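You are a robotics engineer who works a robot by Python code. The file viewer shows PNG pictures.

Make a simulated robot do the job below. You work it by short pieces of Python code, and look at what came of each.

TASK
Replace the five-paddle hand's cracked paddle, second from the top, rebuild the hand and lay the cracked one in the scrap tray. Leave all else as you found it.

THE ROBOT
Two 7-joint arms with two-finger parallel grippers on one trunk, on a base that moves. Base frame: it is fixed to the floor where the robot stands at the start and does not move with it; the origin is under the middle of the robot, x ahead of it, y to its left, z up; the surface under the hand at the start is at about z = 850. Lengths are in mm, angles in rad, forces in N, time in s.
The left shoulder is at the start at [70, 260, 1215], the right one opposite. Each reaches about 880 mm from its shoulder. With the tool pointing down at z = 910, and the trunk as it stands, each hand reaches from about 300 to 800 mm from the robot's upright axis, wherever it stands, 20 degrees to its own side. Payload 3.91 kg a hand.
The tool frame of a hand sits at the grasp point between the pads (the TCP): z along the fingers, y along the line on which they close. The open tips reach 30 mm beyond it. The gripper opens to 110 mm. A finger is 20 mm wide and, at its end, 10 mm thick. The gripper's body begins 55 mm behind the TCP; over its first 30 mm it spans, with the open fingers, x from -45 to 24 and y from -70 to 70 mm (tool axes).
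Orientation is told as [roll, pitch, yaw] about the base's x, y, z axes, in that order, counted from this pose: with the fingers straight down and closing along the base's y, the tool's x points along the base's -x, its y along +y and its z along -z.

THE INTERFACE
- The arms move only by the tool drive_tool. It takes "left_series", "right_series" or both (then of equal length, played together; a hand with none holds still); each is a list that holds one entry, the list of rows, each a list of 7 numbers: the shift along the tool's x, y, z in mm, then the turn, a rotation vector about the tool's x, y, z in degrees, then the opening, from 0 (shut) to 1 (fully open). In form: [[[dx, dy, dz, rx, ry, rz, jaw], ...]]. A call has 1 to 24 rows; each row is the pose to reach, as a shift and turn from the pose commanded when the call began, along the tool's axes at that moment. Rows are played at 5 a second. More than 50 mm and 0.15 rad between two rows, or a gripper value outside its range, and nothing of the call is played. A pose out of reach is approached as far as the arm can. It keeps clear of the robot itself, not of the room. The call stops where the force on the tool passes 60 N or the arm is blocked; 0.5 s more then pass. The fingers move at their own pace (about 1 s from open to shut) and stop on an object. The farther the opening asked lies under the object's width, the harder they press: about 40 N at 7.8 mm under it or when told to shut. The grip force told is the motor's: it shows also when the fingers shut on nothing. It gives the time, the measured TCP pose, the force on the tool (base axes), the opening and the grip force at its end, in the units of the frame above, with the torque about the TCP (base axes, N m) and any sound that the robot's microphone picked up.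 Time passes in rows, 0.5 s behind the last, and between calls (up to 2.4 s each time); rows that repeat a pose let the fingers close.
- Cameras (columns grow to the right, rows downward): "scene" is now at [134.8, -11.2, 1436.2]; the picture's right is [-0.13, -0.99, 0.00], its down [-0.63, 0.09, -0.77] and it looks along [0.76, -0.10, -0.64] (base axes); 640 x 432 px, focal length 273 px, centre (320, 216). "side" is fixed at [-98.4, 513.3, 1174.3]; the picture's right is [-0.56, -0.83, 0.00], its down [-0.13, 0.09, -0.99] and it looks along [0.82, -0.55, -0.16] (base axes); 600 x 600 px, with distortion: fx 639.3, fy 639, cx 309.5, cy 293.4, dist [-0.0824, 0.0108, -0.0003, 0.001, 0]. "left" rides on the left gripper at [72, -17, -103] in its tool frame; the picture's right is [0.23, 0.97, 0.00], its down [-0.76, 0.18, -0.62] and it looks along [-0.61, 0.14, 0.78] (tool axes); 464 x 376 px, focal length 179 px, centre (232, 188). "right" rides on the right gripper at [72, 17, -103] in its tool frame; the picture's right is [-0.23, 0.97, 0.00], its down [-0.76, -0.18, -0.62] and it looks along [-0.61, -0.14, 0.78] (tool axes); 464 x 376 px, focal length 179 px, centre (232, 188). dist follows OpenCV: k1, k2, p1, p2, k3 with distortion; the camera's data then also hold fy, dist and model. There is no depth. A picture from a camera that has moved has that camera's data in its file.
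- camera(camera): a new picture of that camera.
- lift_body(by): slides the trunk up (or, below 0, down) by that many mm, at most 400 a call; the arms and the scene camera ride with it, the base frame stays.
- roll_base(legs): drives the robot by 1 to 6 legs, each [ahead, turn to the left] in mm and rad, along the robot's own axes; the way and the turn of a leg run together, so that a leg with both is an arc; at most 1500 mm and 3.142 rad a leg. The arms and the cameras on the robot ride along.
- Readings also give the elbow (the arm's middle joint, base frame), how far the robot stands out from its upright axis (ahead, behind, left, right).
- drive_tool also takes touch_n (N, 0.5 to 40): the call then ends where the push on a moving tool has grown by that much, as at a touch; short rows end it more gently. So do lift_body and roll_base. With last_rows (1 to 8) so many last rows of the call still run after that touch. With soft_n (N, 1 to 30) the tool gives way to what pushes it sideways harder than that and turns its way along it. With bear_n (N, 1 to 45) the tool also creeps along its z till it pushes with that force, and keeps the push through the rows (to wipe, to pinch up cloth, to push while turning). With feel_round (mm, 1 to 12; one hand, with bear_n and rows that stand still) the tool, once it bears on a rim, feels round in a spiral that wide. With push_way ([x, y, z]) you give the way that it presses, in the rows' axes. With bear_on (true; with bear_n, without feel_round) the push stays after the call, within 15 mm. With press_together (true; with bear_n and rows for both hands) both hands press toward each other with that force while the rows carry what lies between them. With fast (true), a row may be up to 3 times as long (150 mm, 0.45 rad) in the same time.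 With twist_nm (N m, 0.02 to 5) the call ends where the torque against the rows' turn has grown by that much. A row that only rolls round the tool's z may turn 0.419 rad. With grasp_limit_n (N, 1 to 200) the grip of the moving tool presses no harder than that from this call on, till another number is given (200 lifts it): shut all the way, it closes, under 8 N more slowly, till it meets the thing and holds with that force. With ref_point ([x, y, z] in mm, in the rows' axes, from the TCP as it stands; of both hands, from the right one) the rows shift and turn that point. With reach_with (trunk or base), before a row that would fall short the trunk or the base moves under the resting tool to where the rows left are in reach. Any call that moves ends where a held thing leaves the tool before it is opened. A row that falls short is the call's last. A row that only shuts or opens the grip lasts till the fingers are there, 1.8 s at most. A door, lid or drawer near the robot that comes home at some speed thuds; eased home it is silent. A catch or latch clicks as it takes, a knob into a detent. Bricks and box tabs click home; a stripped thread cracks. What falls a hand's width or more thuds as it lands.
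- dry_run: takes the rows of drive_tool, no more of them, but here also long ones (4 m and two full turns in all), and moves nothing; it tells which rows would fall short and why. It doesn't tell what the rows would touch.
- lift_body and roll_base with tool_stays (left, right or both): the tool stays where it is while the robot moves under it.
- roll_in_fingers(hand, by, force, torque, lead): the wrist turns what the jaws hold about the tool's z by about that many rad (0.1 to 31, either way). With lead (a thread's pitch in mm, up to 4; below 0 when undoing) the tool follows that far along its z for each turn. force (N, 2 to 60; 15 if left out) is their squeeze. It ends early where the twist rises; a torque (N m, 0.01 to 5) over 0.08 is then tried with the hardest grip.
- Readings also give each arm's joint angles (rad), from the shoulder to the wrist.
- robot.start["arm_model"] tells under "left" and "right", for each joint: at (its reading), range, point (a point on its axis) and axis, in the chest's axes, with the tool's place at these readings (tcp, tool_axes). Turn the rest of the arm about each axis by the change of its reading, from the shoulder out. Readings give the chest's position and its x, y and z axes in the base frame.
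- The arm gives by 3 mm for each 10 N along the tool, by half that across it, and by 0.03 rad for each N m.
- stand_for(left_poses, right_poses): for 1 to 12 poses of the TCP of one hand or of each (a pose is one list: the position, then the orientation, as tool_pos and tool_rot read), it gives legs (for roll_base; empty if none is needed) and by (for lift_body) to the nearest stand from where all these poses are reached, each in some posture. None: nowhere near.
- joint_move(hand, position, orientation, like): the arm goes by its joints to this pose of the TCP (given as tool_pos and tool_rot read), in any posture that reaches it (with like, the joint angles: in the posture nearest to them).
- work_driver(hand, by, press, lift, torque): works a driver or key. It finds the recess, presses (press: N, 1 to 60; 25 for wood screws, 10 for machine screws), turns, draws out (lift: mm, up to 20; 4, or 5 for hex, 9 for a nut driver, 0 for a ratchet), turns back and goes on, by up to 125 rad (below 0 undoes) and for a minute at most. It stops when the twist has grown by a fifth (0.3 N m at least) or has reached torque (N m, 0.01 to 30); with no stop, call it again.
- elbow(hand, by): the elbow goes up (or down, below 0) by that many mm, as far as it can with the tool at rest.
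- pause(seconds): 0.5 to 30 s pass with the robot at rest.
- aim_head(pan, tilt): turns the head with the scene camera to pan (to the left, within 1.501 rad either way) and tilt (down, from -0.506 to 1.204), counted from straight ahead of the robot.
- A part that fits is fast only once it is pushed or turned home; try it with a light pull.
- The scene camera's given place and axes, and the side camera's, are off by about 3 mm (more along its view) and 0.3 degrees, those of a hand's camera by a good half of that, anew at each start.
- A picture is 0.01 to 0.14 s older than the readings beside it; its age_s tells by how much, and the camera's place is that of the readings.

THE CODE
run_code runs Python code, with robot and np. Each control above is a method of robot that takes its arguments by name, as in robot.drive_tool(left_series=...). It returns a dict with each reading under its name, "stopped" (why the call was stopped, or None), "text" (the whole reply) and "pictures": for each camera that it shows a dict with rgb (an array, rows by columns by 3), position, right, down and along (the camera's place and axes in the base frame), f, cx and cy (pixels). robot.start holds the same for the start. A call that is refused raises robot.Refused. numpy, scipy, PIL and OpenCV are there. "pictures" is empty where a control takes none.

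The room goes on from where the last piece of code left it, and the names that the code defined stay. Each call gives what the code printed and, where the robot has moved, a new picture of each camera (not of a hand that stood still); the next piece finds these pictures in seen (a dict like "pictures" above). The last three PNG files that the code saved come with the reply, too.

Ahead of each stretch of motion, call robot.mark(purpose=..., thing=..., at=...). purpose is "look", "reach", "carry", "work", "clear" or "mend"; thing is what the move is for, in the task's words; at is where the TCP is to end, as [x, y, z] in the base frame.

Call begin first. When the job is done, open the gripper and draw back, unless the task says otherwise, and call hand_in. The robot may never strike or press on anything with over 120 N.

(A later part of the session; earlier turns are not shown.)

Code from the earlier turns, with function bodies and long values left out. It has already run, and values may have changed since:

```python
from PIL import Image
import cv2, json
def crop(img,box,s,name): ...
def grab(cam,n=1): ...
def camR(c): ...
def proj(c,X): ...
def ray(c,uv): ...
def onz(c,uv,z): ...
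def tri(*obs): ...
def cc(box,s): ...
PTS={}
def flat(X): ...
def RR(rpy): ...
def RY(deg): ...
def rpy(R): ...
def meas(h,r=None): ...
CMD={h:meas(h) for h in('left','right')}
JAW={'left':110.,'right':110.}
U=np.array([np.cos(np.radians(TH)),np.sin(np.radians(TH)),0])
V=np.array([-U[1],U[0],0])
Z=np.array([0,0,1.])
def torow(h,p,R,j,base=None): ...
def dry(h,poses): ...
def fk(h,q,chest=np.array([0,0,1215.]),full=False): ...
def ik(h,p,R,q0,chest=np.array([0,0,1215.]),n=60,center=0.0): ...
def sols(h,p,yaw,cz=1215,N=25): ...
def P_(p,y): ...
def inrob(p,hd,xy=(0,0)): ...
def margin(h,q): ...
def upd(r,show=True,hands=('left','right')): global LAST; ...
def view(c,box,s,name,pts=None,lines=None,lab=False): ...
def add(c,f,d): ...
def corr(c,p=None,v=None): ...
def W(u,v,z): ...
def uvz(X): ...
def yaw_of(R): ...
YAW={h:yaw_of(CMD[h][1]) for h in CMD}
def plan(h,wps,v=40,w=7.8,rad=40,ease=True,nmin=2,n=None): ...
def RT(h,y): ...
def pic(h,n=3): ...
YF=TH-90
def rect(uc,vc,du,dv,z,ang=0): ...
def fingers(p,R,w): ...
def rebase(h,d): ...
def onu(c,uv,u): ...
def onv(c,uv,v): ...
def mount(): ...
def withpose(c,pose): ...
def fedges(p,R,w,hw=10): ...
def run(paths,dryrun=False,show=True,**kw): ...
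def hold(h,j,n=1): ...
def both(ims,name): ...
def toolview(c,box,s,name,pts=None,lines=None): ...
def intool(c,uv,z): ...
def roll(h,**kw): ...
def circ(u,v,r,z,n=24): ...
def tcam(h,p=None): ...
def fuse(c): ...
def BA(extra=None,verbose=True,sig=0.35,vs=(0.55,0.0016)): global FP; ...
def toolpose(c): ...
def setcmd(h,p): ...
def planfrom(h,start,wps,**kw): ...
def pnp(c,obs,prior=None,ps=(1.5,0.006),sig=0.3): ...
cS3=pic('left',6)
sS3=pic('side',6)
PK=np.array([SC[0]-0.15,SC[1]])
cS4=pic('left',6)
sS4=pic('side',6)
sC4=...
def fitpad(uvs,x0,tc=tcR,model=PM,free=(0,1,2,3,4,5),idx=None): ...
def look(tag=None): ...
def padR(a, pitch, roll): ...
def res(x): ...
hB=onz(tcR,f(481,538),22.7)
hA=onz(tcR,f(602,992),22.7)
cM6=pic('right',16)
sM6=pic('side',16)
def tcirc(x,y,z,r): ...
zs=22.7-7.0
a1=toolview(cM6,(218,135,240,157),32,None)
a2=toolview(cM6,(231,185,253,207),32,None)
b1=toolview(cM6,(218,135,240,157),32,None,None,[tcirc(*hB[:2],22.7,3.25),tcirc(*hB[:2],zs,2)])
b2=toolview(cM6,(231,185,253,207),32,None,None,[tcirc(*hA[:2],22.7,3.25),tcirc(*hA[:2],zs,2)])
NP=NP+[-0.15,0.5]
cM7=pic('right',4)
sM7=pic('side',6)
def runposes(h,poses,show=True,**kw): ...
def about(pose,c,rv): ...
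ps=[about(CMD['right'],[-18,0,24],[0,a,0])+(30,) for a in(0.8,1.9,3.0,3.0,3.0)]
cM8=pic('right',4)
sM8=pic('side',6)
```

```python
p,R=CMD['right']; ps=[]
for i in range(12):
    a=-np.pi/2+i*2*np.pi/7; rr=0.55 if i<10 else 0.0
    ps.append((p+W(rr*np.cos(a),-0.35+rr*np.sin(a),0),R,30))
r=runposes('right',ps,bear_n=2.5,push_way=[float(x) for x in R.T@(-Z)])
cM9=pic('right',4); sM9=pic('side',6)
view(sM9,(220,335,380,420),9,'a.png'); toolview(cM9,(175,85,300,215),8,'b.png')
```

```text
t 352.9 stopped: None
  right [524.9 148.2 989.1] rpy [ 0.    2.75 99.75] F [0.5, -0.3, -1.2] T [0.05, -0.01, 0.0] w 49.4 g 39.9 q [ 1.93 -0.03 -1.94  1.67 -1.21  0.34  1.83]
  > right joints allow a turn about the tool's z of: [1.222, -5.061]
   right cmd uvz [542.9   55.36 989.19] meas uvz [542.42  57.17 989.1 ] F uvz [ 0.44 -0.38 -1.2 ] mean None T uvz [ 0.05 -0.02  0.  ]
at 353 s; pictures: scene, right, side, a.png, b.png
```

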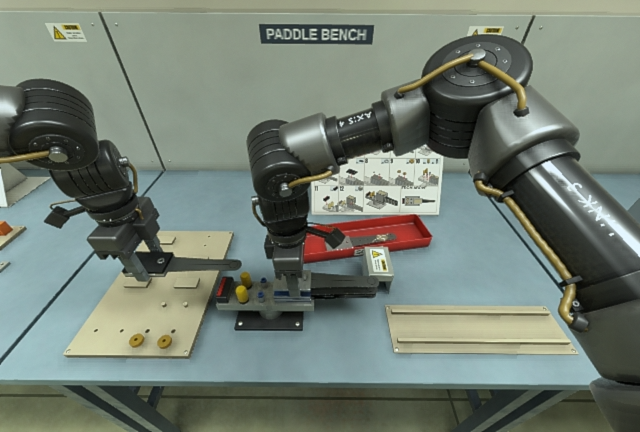

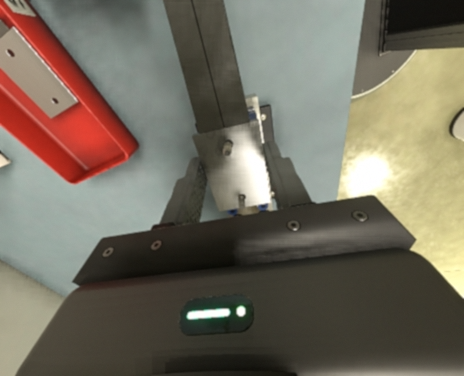

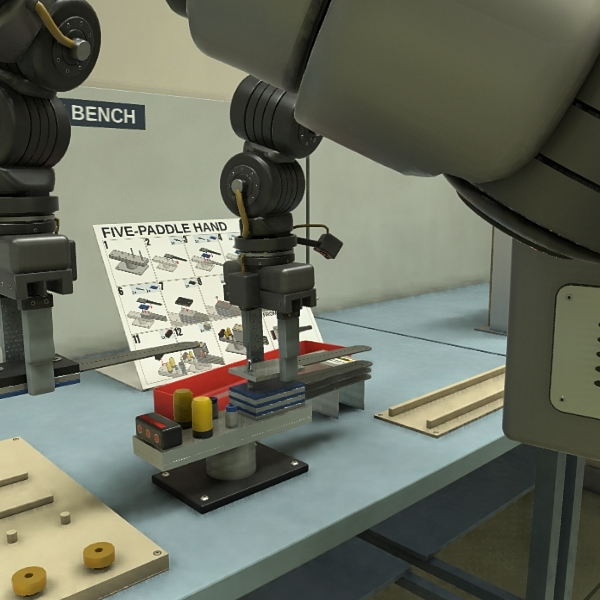

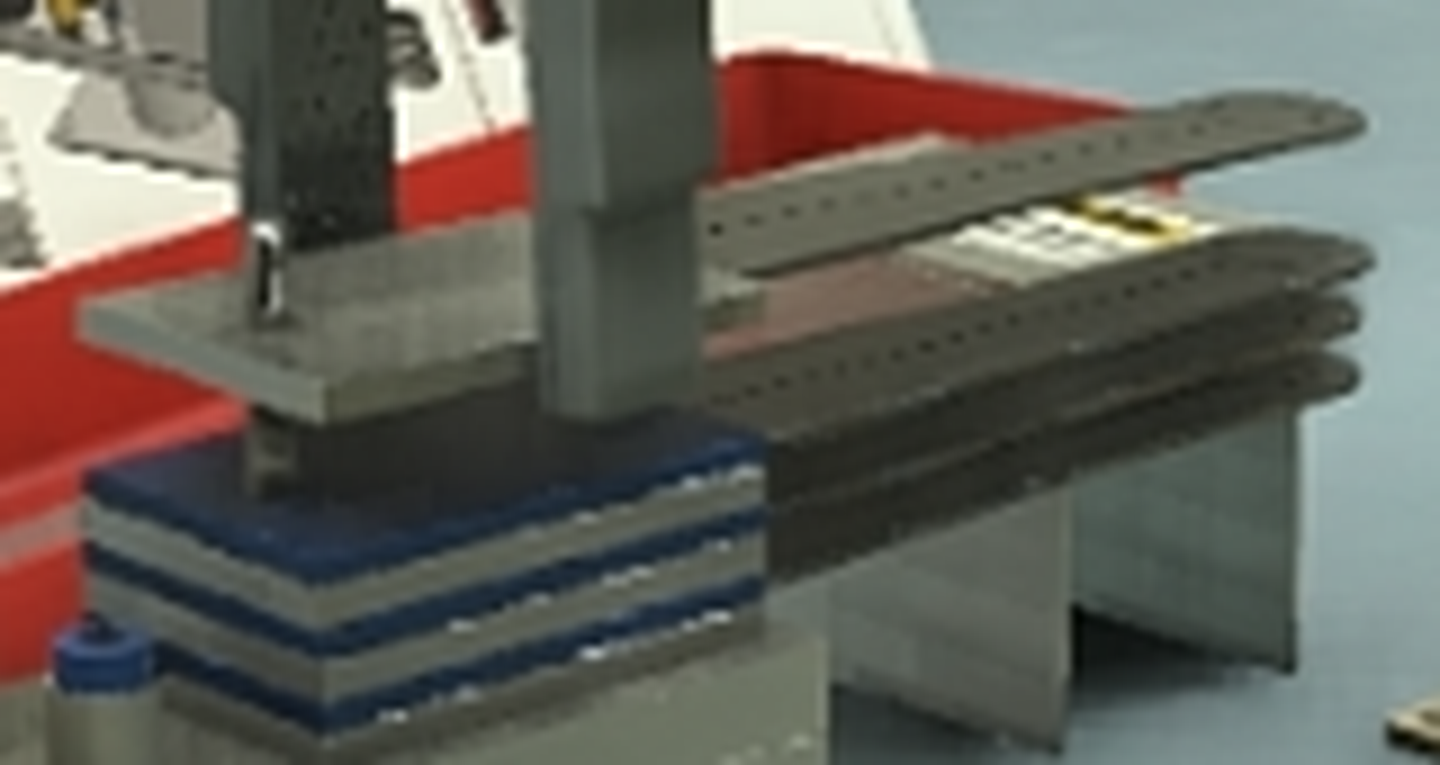

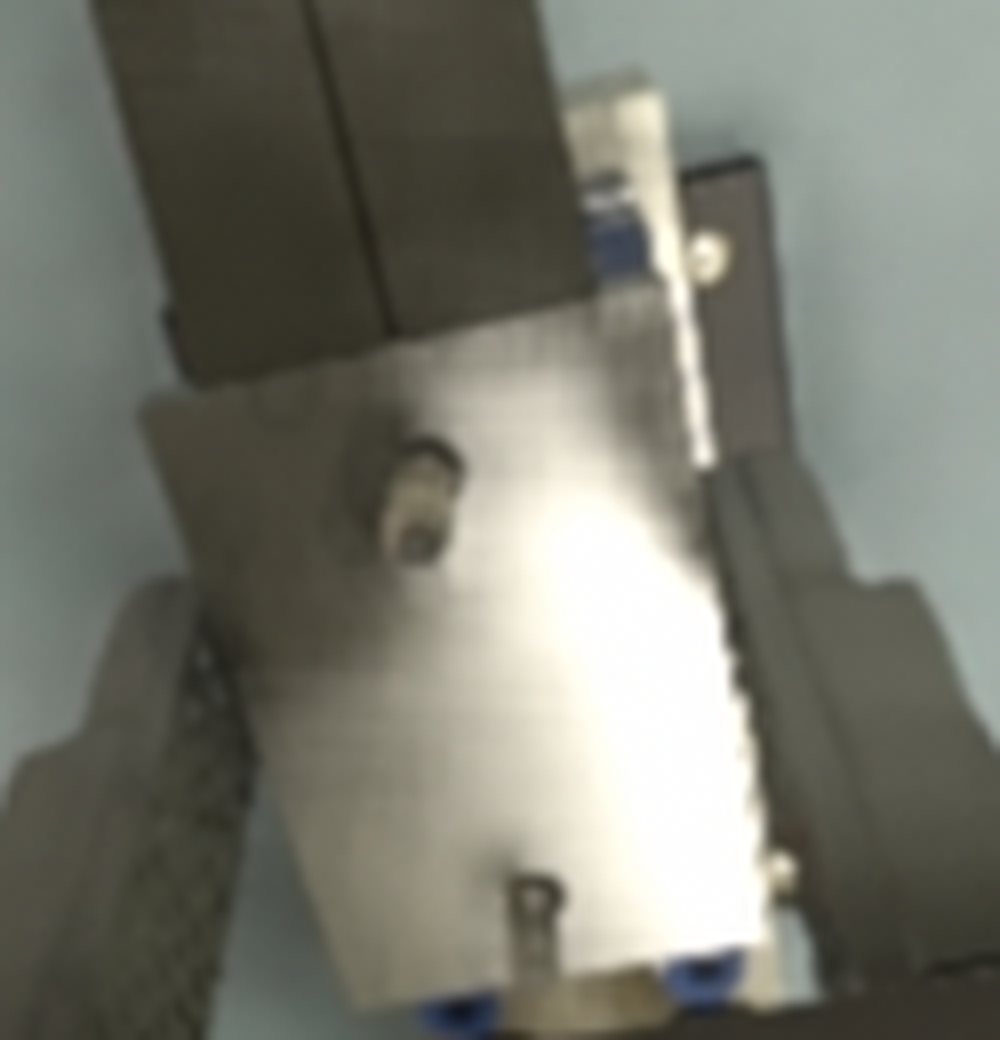

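```python
robot.mark(purpose='carry',thing="the spare paddle",at=list(W(543,56,978)))
base=CMD['right']; ps=[]
for k,(dz,a) in enumerate([(2.5,.3),(5.5,.6),(8.5,.9),(10.5,1.1),(11.3,1.1)]):
    q,Q=about(base,[-8,0,25],[0,a,0]); ps.append((q-Z*dz,Q,30))
r=runposes('right',ps,touch_n=5)
cM10=pic('right',4); sM10=pic('side',6)
view(sM10,(220,335,380,420),9,'a.png')
```

```text
t 354.2 stopped: None
  right [525.6 148.5 978.4] rpy [ 0.17  3.67 99.75] F [0.9, 0.7, -0.1] T [0.05, -0.06, -0.04] w 49.4 g 39.8 q [ 1.91 -0.05 -1.95  1.66 -1.21  0.33  1.82]
  > right joints allow a turn about the tool's z of: [1.222, -5.061]
   right cmd uvz [542.9   55.85 978.02] meas uvz [543.16  57.34 978.4 ] F uvz [ 1.01  0.54 -0.1 ] mean None T uvz [ 0.04 -0.07 -0.04]
at 354 s; pictures: scene, right, side, a.png
```

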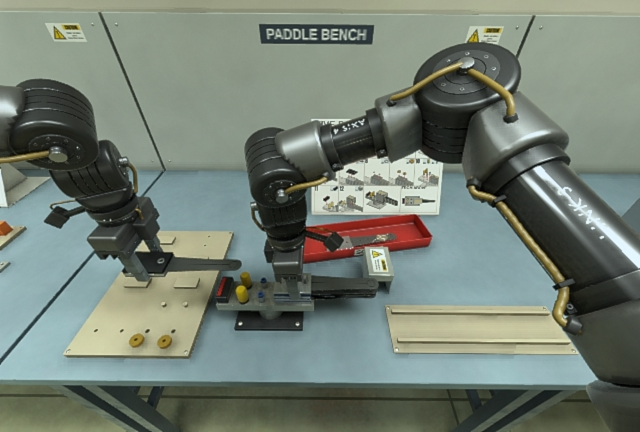

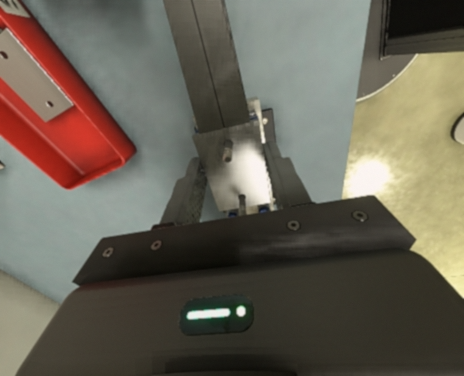

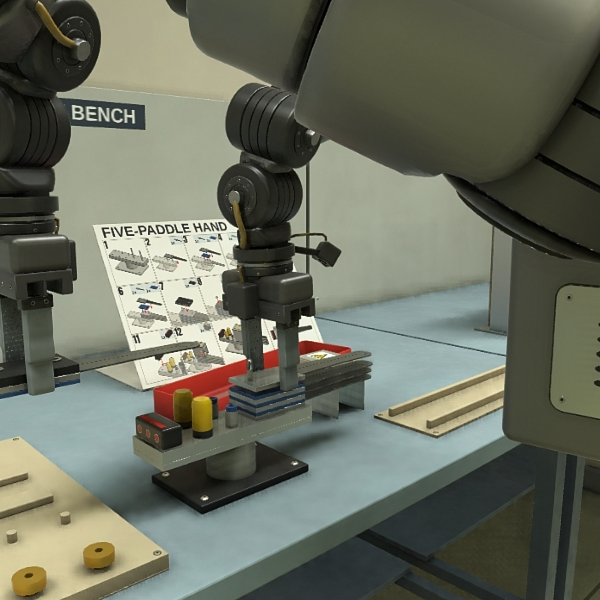

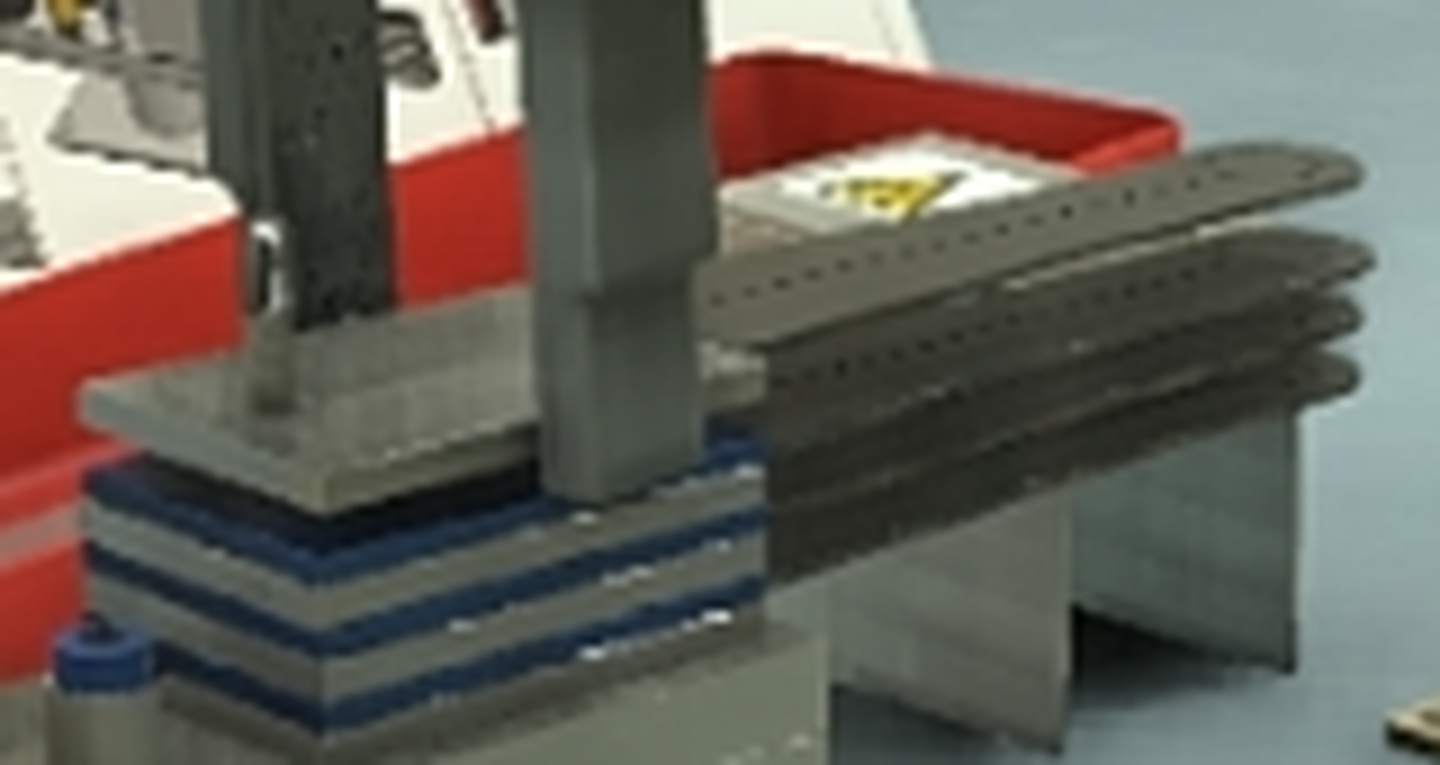

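```python
p,R=CMD['right']; g=uvz(p)
robot.mark(purpose='clear',thing="the spare paddle",at=list(W(632,-195,1030)))
ps=[(p-Z*0.4,R,62)]*3
path=planfrom('right',np.r_[p,YF-180,62],[(W(g[0],g[1],1045),YF-180,62,22),(W(632,-195,1030),YF-90,76)],rad=22)
for i,x in enumerate(path):
    ps.append((x[:3],RY(x[3])@cv2.Rodrigues(np.array([0,np.radians(4.1)*max(0,1-(i+1)/4),0]))[0],x[4]))
print(len(ps))
r=runposes('right',ps); YAW['right']=YF-90
sQ=pic('side',8)
view(sQ,(220,335,380,420),9,'a.png')
cS6=pic('left',6); both([toolview(c,(185,100,290,215),7,None) for c in(cS4,cS6)],'b.png')
```

```text
19
t 358.7 stopped: None
  right [ 656.8  -84.2 1029.1] rpy [  -0.29   -0.23 -170.23] F [-0.8, -0.4, -0.8] T [0.05, 0.02, 0.0] w 75.4 g 0.1 q [ 2.13  0.53 -2.24  1.79 -1.11  0.39 -0.24]
  > right joints allow a turn about the tool's z of: [3.316, -2.793]
   right cmd uvz [ 632. -195. 1030.] meas uvz [ 633.05 -194.21 1029.1 ] F uvz [-0.86 -0.26 -0.8 ] mean None T uvz [0.05 0.01 0.  ]
at 359 s; pictures: scene, right, side, a.png, b.png
```

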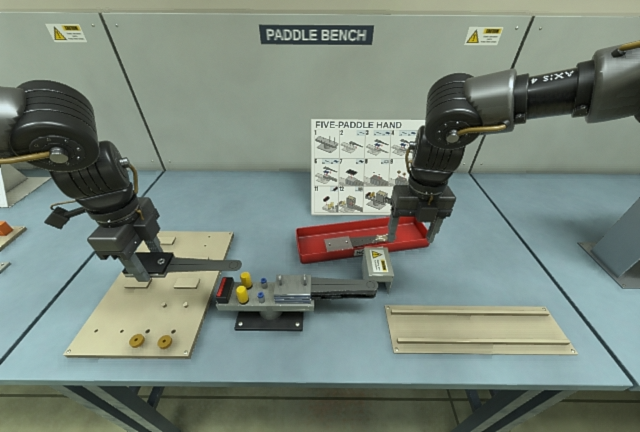

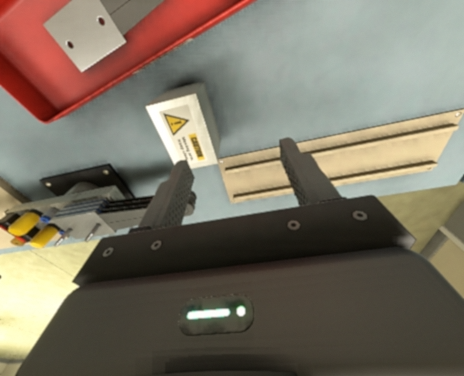

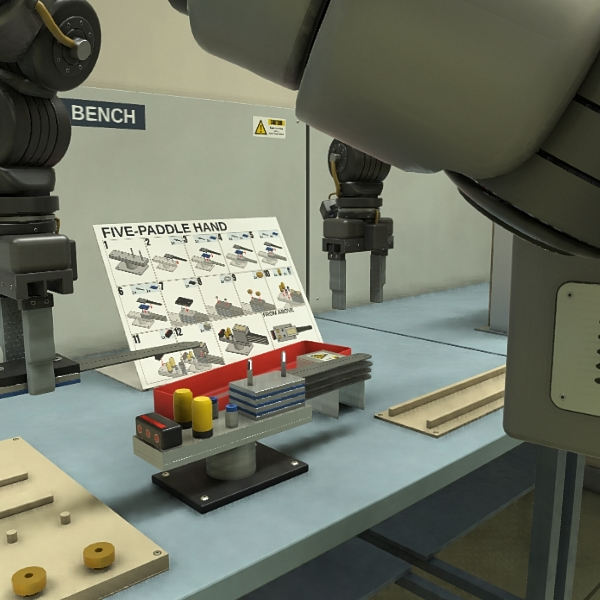

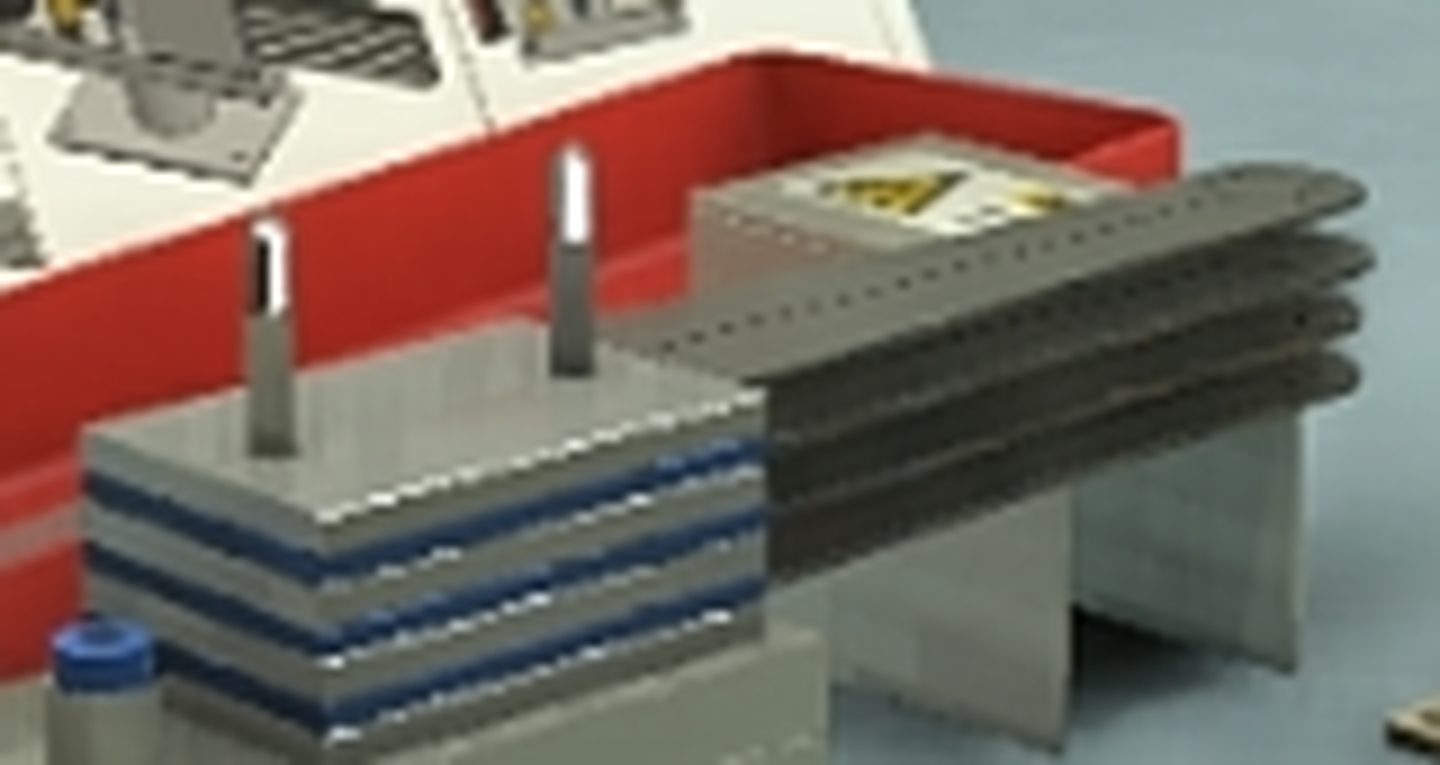

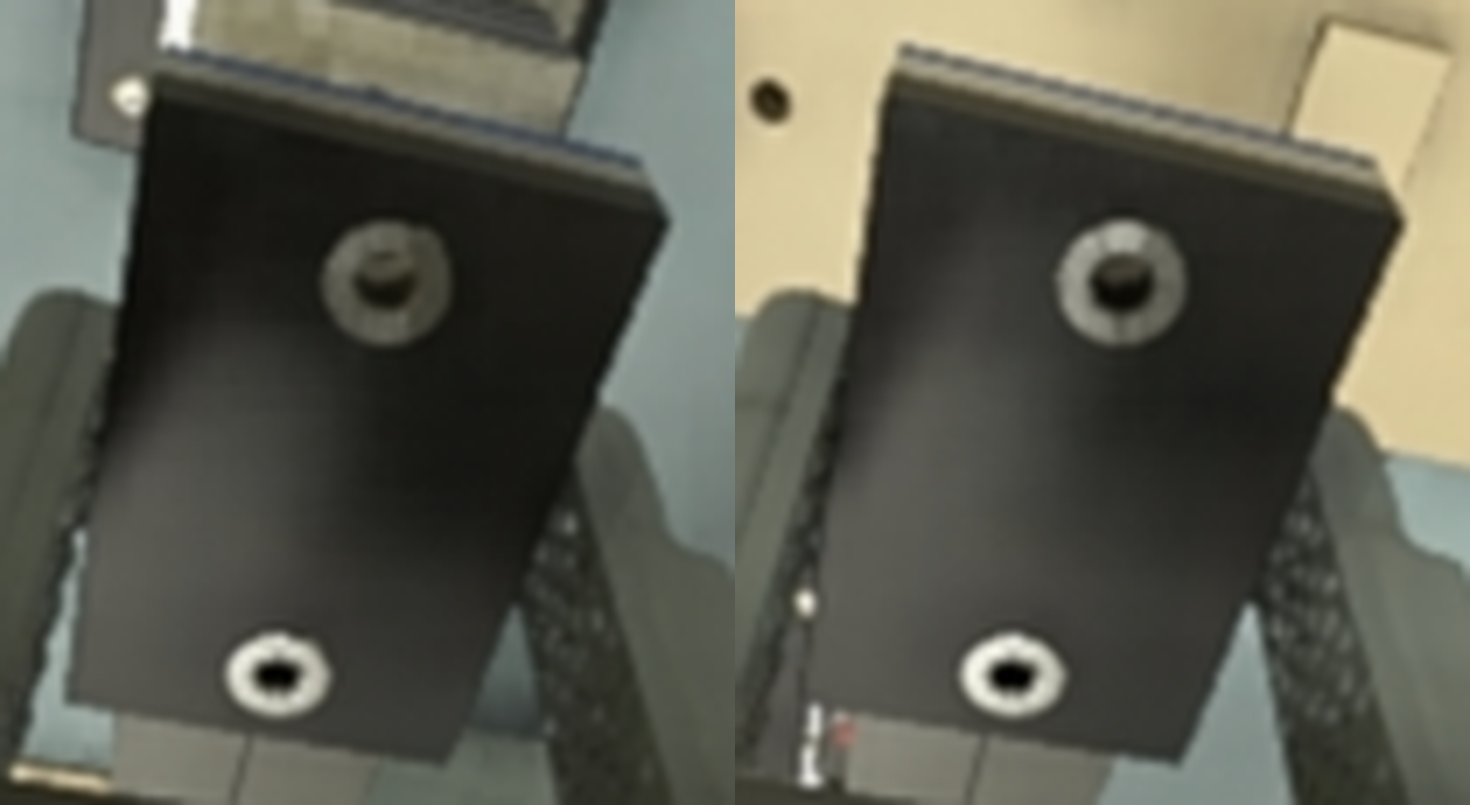

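```python
pl=plan('left',[(W(PK[0],PK[1]+10,1036),YF,36,28),(W(PK[0],PK[1],1026),YF,36,8),(W(PK[0],PK[1],1018.5),YF,36,5)],rad=[12,5])
robot.mark(purpose='carry',thing="the clamp plate, top paddle and spacer",at=list(W(*PK,983)))
r=run({'left':pl})
cP1=pic('left',8); sP1=pic('side',8)
Image.fromarray(np.vstack([view(s_,(220,315,380,400),9,None) for s_ in(sS4,sP1)])).save('a.png')
both([toolview(c,(195,38,285,135),8,None) for c in(cS3,cP1)],'b.png')
```

```text
t 361.8 stopped: None
  left [ 521.7  151.3 1021. ] rpy [  0.17  -0.17 -80.27] F [0.5, -0.2, -3.4] T [0.03, 0.01, 0.03] w 49.5 g 40.3 q [ 1.99 -0.03 -1.91  1.68 -1.17  0.38  1.57]
  > left joints allow a turn about the tool's z of: [4.887, -1.396]
   left cmd uvz [ 542.4    61.75 1018.5 ] meas uvz [ 539.79   60.76 1021.  ] rot err(mrad, tool) [-3.   -3.    0.37] F uvz [ 0.46 -0.28 -3.4 ]
at 362 s; pictures: scene, left, side, a.png, b.png
```

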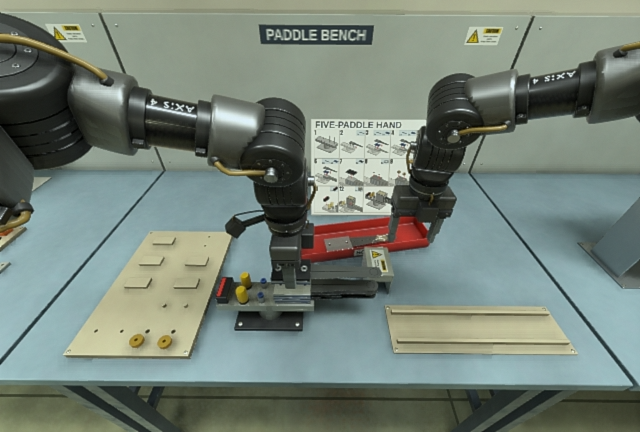

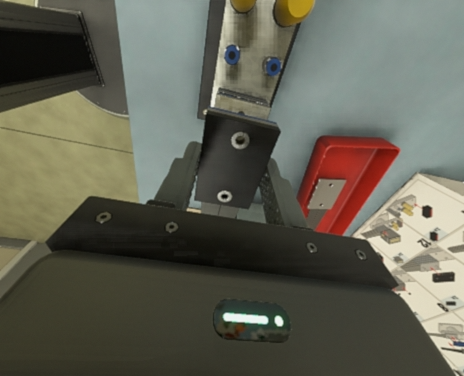

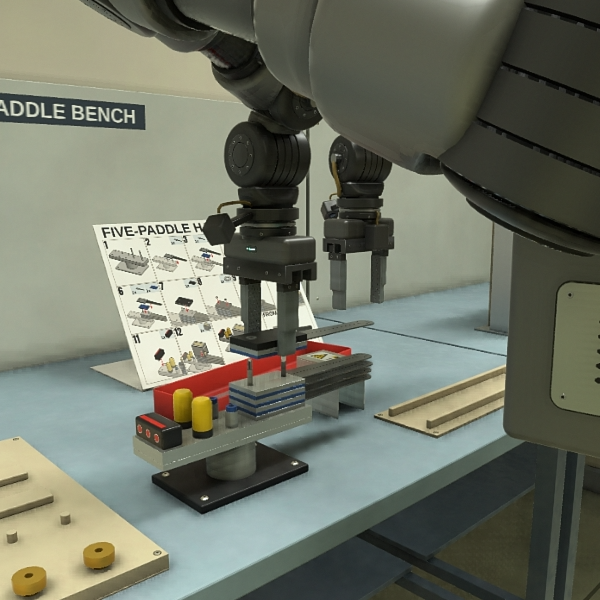

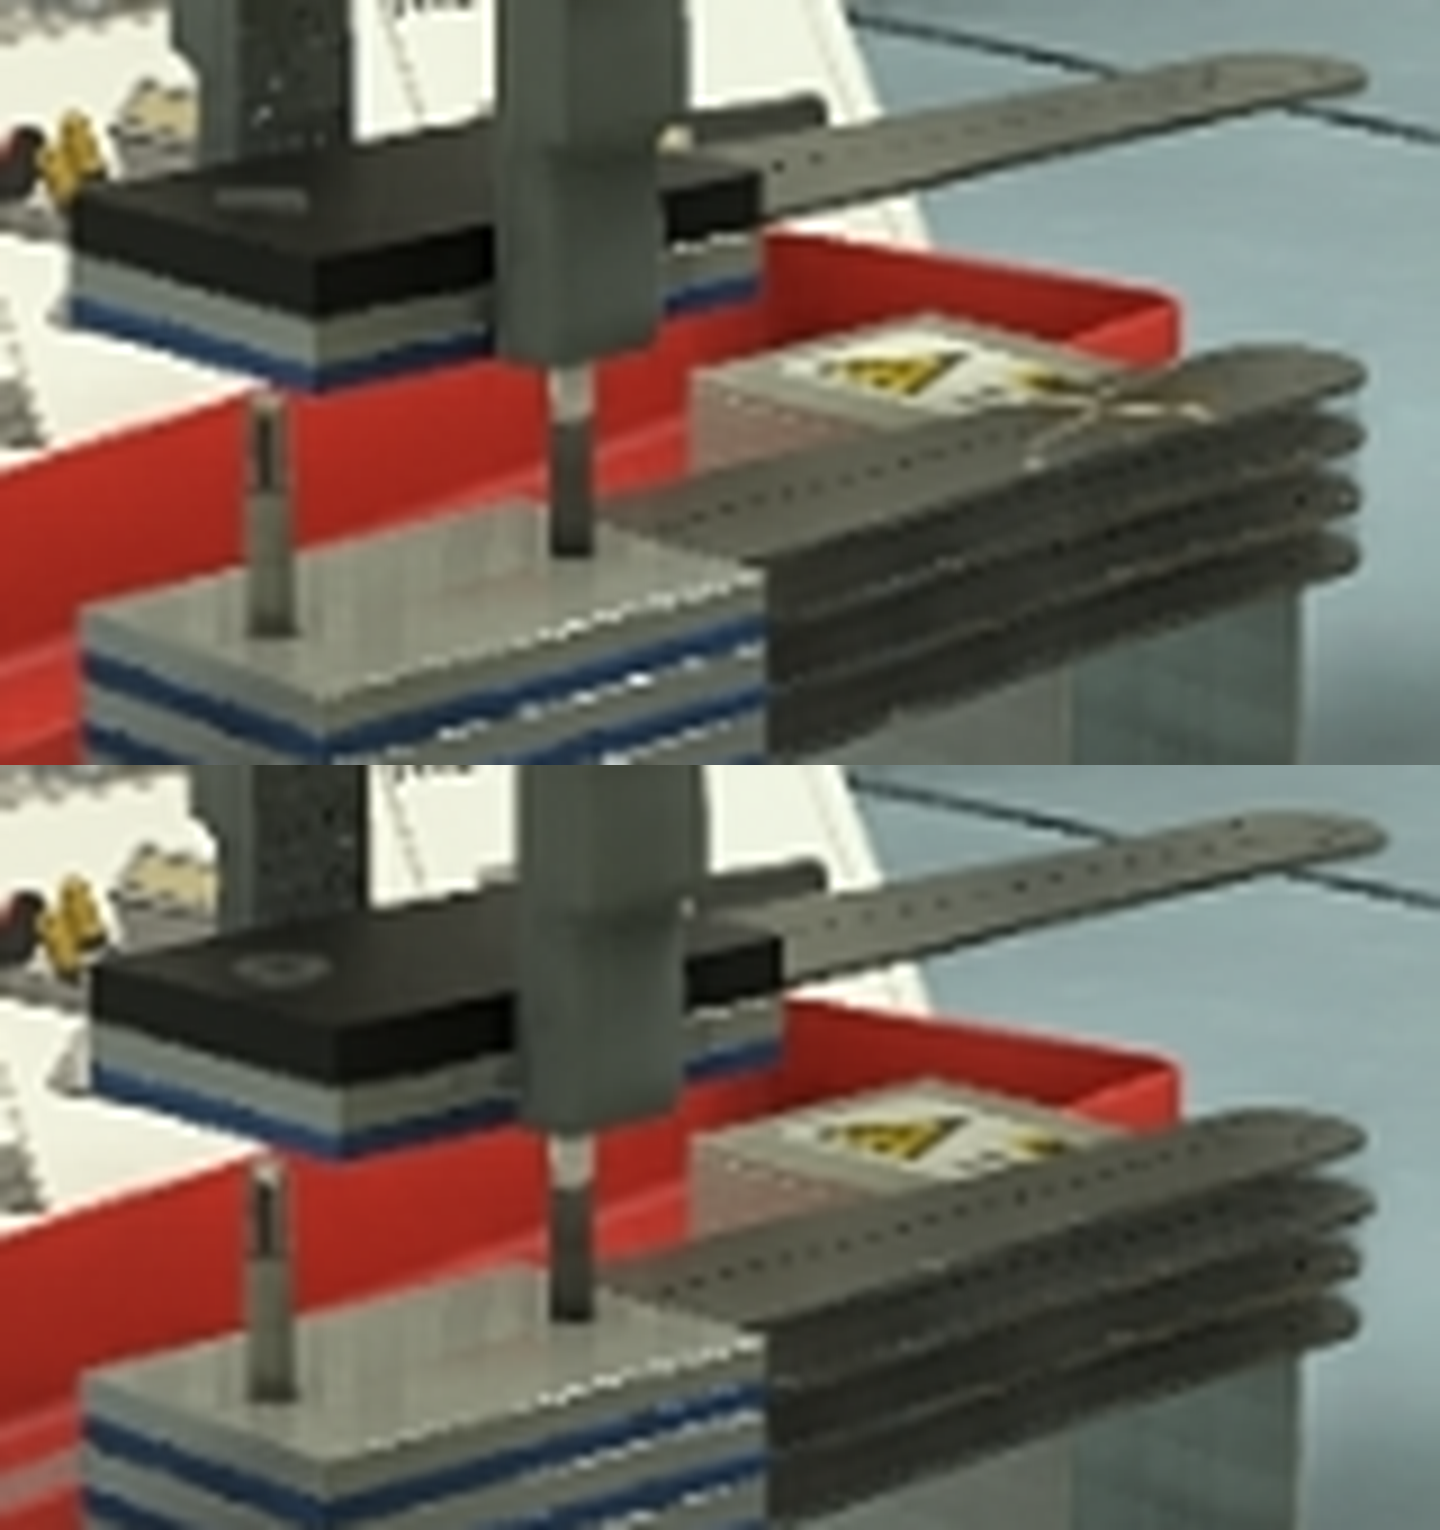

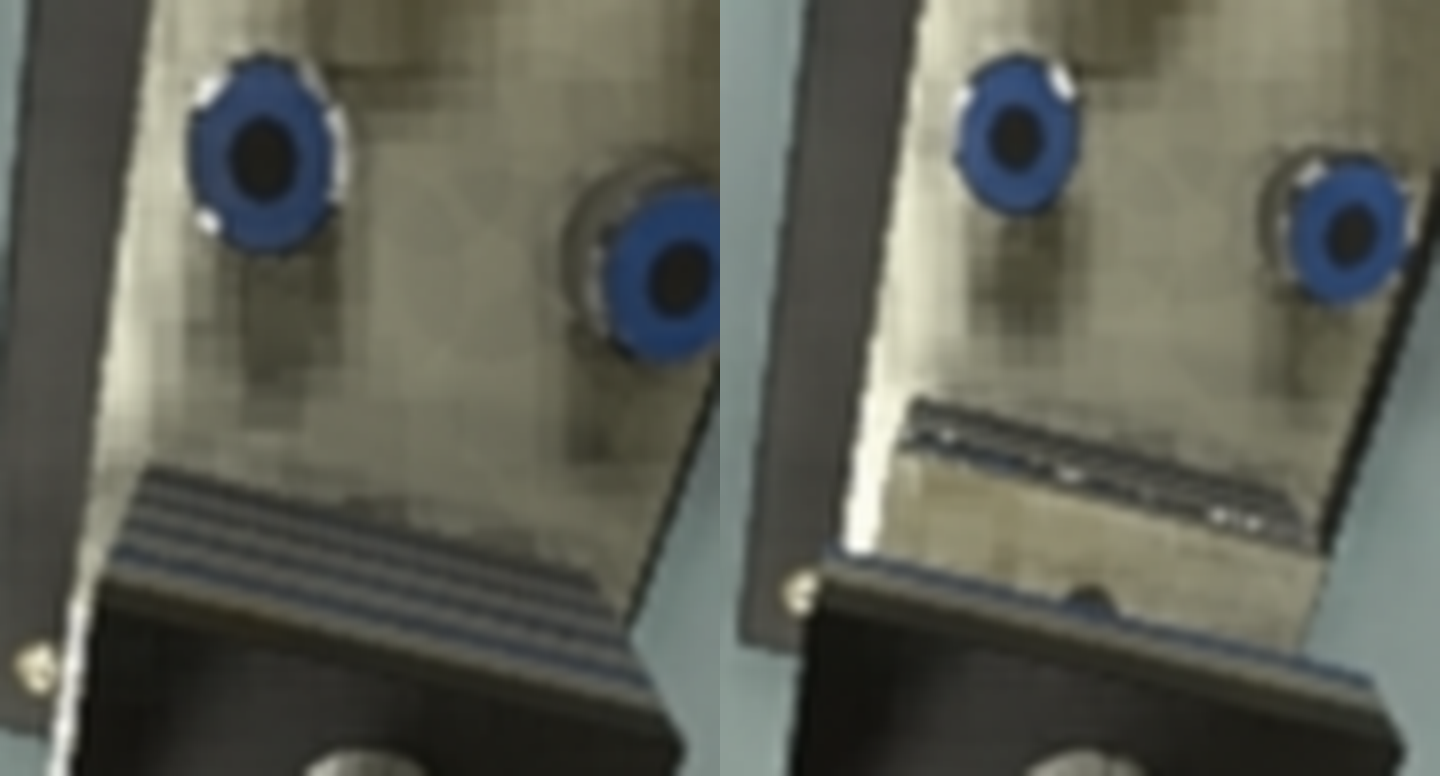

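```python
def darkc(c,uv0,r=5.0):
    g=c['rgb'][:,:,2].astype(float); u,v=uv0
    yy,xx=np.mgrid[0:g.shape[0],0:g.shape[1]]+0.5
    for _ in range(6):
        d=np.hypot(xx-u,yy-v); m=d<r; lo=np.percentile(g[m],8); hi=np.median(g[(d>=r-0.7)&(d<r+0.8)])
        w=np.clip((hi-g)/(hi-lo)-0.25,0,0.5)*m; u,v=(w*xx).sum()/w.sum(),(w*yy).sum()/w.sum()
    return np.array([u,v])
f=cc((195,38),8)
def blues(c,a,b,r): return [(PTS['blueN'],darkc(c,a,r)),(PTS['blueF'],darkc(c,b,r))]
o3=blues(cS3,f(262,158),f(680,279),6.5); oP=blues(cP1,f(1016-720,137),f(1351-720,237),5.2); o4=blues(cS4,(228.5,57),(269,68.5),5.2)
print([o[1] for o in o3+oP+o4])
g=cc((185,100),7)
p3,R3=pnp(cS3,o3+[(PTS['scrNR'],f(36,667))],ps=(1.0,0.002),sig=0.2)
p4,R4=pnp(cS4,o4+[(PTS['scrNR'],g(868-735,97))],ps=(1.0,0.002),sig=0.2)
pP,RP=pnp(cP1,oP+[(PTS['scrNR'],f(805-720,592))],ps=(1.0,0.002),sig=0.2)
for n,(p,R) in dict(seat=(p3,R3),hover0=(p4,R4),now=(pP,RP)).items(): print(n,uvz(p+R@[25.4,0,28]),uvz(p+R@[-25.4,0,28]))
def shift(a,b,box,init=(0,0)):
    A=cv2.cvtColor(a['rgb'],cv2.COLOR_RGB2GRAY).astype(np.float32); B_=cv2.cvtColor(b['rgb'],cv2.COLOR_RGB2GRAY).astype(np.float32)
    x0,y0,x1,y1=box; T=A[y0:y1,x0:x1]; Wm=np.float32([[1,0,x0+init[0]],[0,1,y0+init[1]]])
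    cc_,Wm=cv2.findTransformECC(T,B_,Wm,cv2.MOTION_TRANSLATION,(3,100,1e-5),None,1); return Wm[:,2]-[x0,y0],round(cc_,3)
box=(238,340,290,351)
print('hover0->now',shift(sS4,sP1,box,(2,0)))
print('seat->now',shift(sS3,sP1,(238,372,290,383),(2,-31)),'seat->hover0',shift(sS3,sS4,(238,372,290,383),(0,-31)))
X=W(517.7,85,961); sdc=corr(sP1)
print('pure lift 37.5',proj(sdc,X+Z*37.5)-proj(sdc,X),'du',proj(sdc,X+U)-proj(sdc,X),'dv',proj(sdc,X+V)-proj(sdc,X))
```

```text
[array([227.95,  58.06]), array([280.07,  72.95]), array([232.11,  55.38]), array([273.89,  67.56]), array([228.73,  57.32]), array([270.34,  69.27])]
 pnp [542.72  61.45 981.9 ] rpy [  0.37  -0.15 -80.26] res [ 0.1 -0.2 -0.2  0.2  0.2  0.1]
 pnp [ 542.22   62.13 1019.8 ] rpy [  0.17   0.2  -80.43] res [ 0.2 -0.1 -0.1  0.1 -0.   0. ]
 pnp [ 539.99   60.9  1020.36] rpy [  0.22  -0.25 -80.24] res [ 0.2 -0.2 -0.2  0.   0.1  0.2]
seat [542.91  86.77 953.83] [542.9   35.97 953.96]
hover0 [542.39  87.63 991.89] [542.23  36.83 991.71]
now [540.1   86.17 992.25] [540.1   35.37 992.47]
hover0->now (array([2.39, 0.39]), 0.981)
seat->now (array([  1.45, -31.97]), 0.963) seat->hover0 (array([ -0.84, -32.39]), 0.965)
pure lift 37.5 [ -0.42 -32.68] du [-0.58 -0.19] dv [-0.69  0.18]
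at 362 s; pictures: none, as the robot has not moved
```

```python
setcmd('left',pP)
g=uvz(pP); PK=g[:2]+[2.9,0.5]
r=run({'left':plan('left',[(W(*PK,1017.5),YF,36),(W(*PK,1015),YF,36)],v=2,rad=1)})
def packpose(guess):
    c=pic('left',6); s=pic('side',6); d=corr(withpose(c,CMD['left']))
    o=blues(c,proj(d,PTS['blueN']),proj(d,PTS['blueF']),5.2*(1020+103-941)/(CMD['left'][0][2]+103-941))
    p,R=pnp(c,o,ps=(1.0,0.002),sig=0.2); print(' holes',uvz(p+R@[25.4,0,28]),uvz(p+R@[-25.4,0,28]))
    dz=p[2]-p3[2]; e=proj(sdc,X+Z*dz)-proj(sdc,X)
    sh=shift(sS3,s,(238,372,290,383),e); print(' side residual px',sh[0]-e,sh[1]); return c,s,p,R
cP2,sP2,p,R=packpose(None)
view(sP2,(220,315,380,400),9,'a.png')
```

```text
t 363.0 stopped: None
  left [ 524.2  154.4 1014. ] rpy [  0.17  -0.17 -80.27] F [-0.6, 0.7, -2.3] T [0.06, 0.02, 0.01] w 49.5 g 40.4 q [ 1.98 -0.02 -1.92  1.68 -1.17  0.37  1.56]
  > left joints allow a turn about the tool's z of: [4.887, -1.396]
   left cmd uvz [ 542.89   61.4  1015.  ] meas uvz [ 542.78   63.4  1014.  ] rot err(mrad, tool) [-3.   -3.    0.37] F uvz [-0.47  0.79 -2.3 ]
 pnp [ 542.73   62.88 1013.12] rpy [  0.17  -0.19 -80.32] res [ 0.2 -0.1 -0.2  0.1]
 holes [542.85  88.18 985.04] [542.79  37.38 985.21]
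 side residual px [-1.34  0.39] 0.97
at 363 s; pictures: scene, left, side, a.png
```

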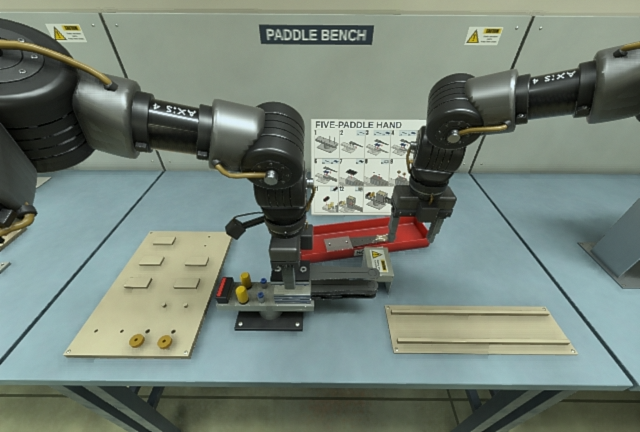

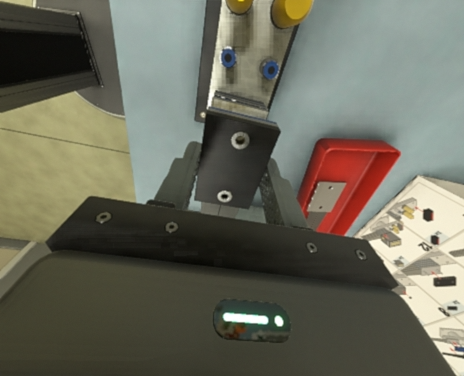

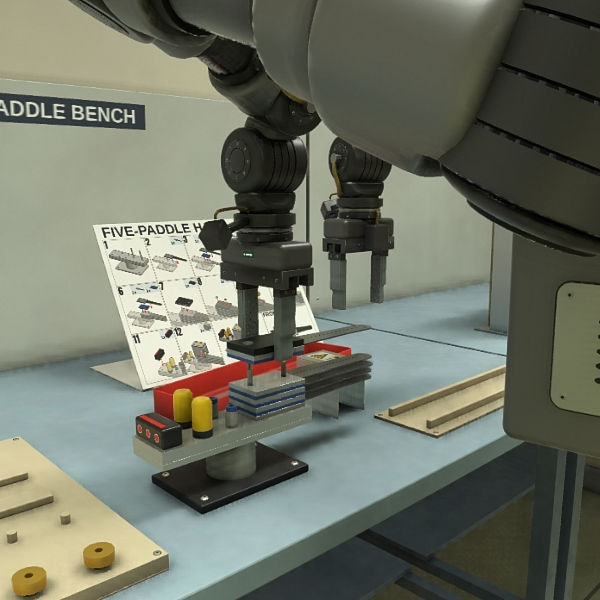

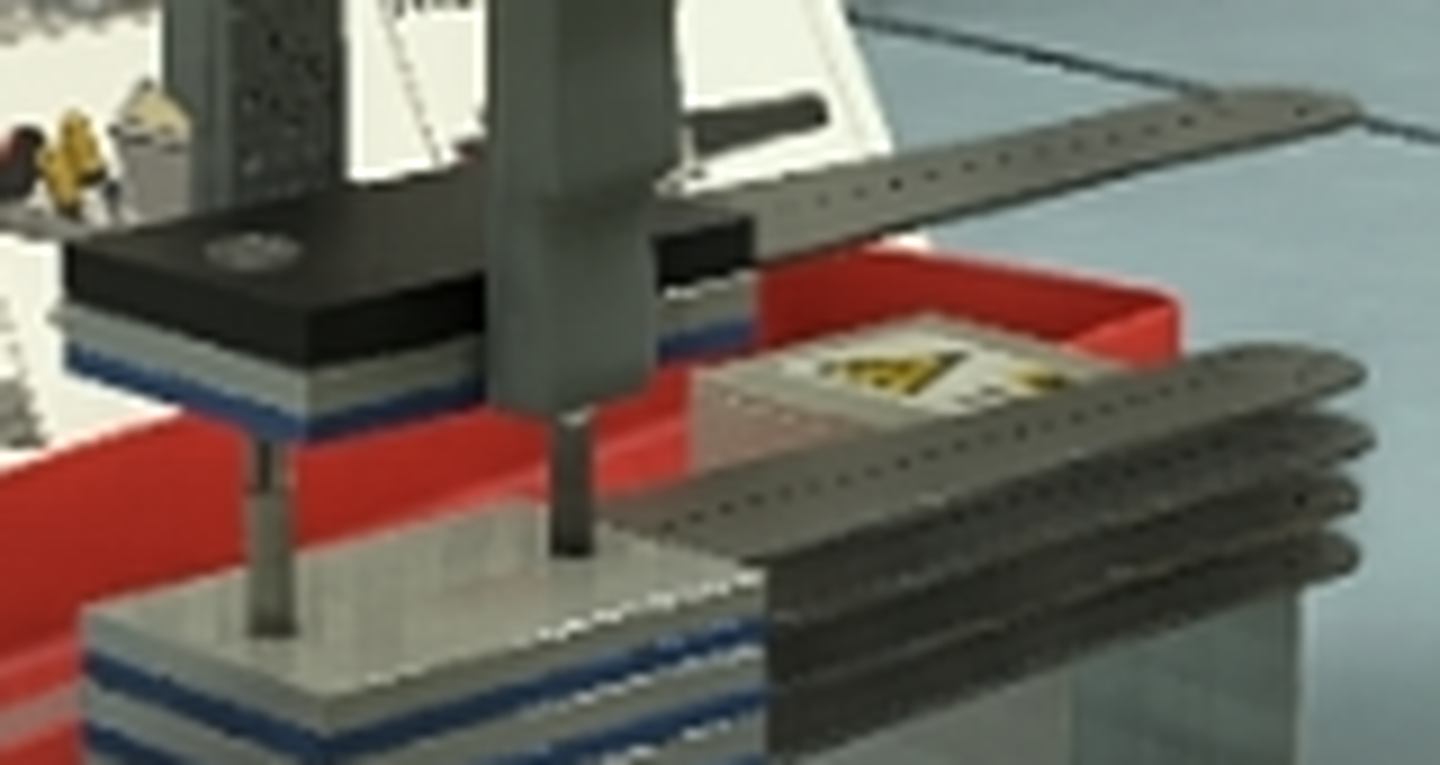

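```python
PK=PK+[0.2,-1.55]
r=run({'left':[np.r_[W(*PK,1015),YF,36]]*2})
cP3,sP3,p,R=packpose(None)
```

```text
t 363.6 stopped: None
  left [ 524.   152.1 1014.1] rpy [  0.17  -0.17 -80.27] F [-0.2, 0.2, -3.4] T [0.05, -0.02, 0.01] w 49.5 g 39.8 q [ 1.98 -0.03 -1.92  1.67 -1.17  0.37  1.56]
  > left joints allow a turn about the tool's z of: [4.887, -1.396]
   left cmd uvz [ 543.09   59.85 1015.  ] meas uvz [ 542.19   61.16 1014.1 ] rot err(mrad, tool) [-3.   -3.    0.37] F uvz [-0.16  0.23 -3.4 ]
 pnp [ 543.23   61.09 1013.21] rpy [  0.19  -0.19 -80.35] res [ 0.2 -0.2 -0.2  0.1]
 holes [543.37  86.4  985.13] [543.28  35.6  985.3 ]
 side residual px [-0.28  0.55] 0.978
at 364 s; pictures: scene, side
```

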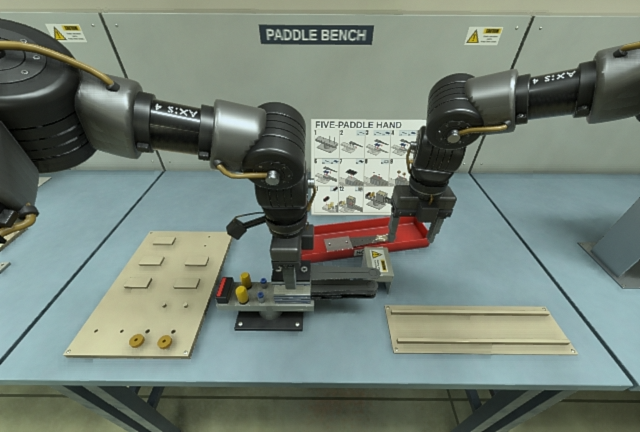

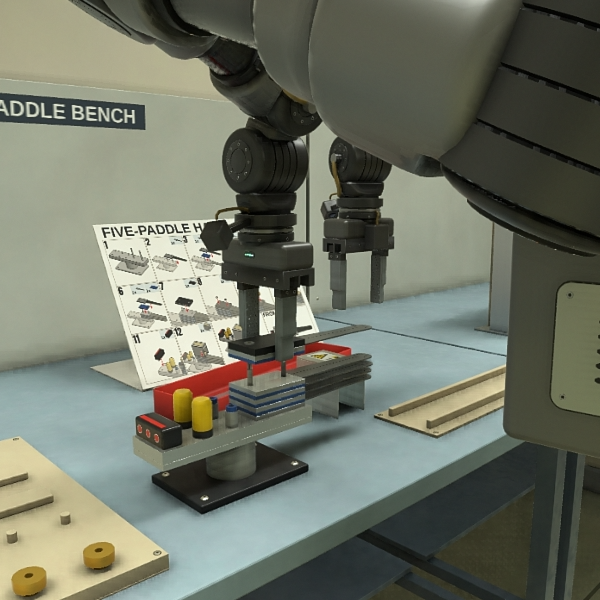

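```python
PK=PK+[-0.1,0.15]
r=run({'left':plan('left',[(W(*PK,994.0),YF,36)],v=2.0,ease=False)},touch_n=5)
cP4=pic('left',6); sP4=pic('side',6)
view(sP4,(220,325,380,410),9,'a.png'); both([toolview(c,(185,100,290,215),7,None) for c in(cS4,cP4)],'b.png')
```

```text
t 366.5 stopped: stopped in row 11 (left hand): the force on the tool changed by as much as was asked; the commanded pose now lies on the row's line, as far along as the tool got
  left [523.8 151.6 997.2] rpy [  0.17  -0.17 -80.27] F [-0.1, 0.0, -3.7] T [0.08, -0.02, 0.01] w 49.5 g 39.8 q [ 1.95 -0.03 -1.93  1.67 -1.16  0.34  1.56]
  > left joints allow a turn about the tool's z of: [4.887, -1.396]
  > stopped in row 11 (left hand): the force on the tool changed by as much as was asked; the commanded pose now lies on the row's line, as far along as the tool got
   left cmd uvz [543.01  59.97 997.2 ] meas uvz [541.91  60.71 997.2 ] rot err(mrad, tool) [-3.   -3.    0.37] F uvz [-0.1   0.02 -3.7 ]
at 366 s; pictures: scene, left, side, a.png, b.png
```

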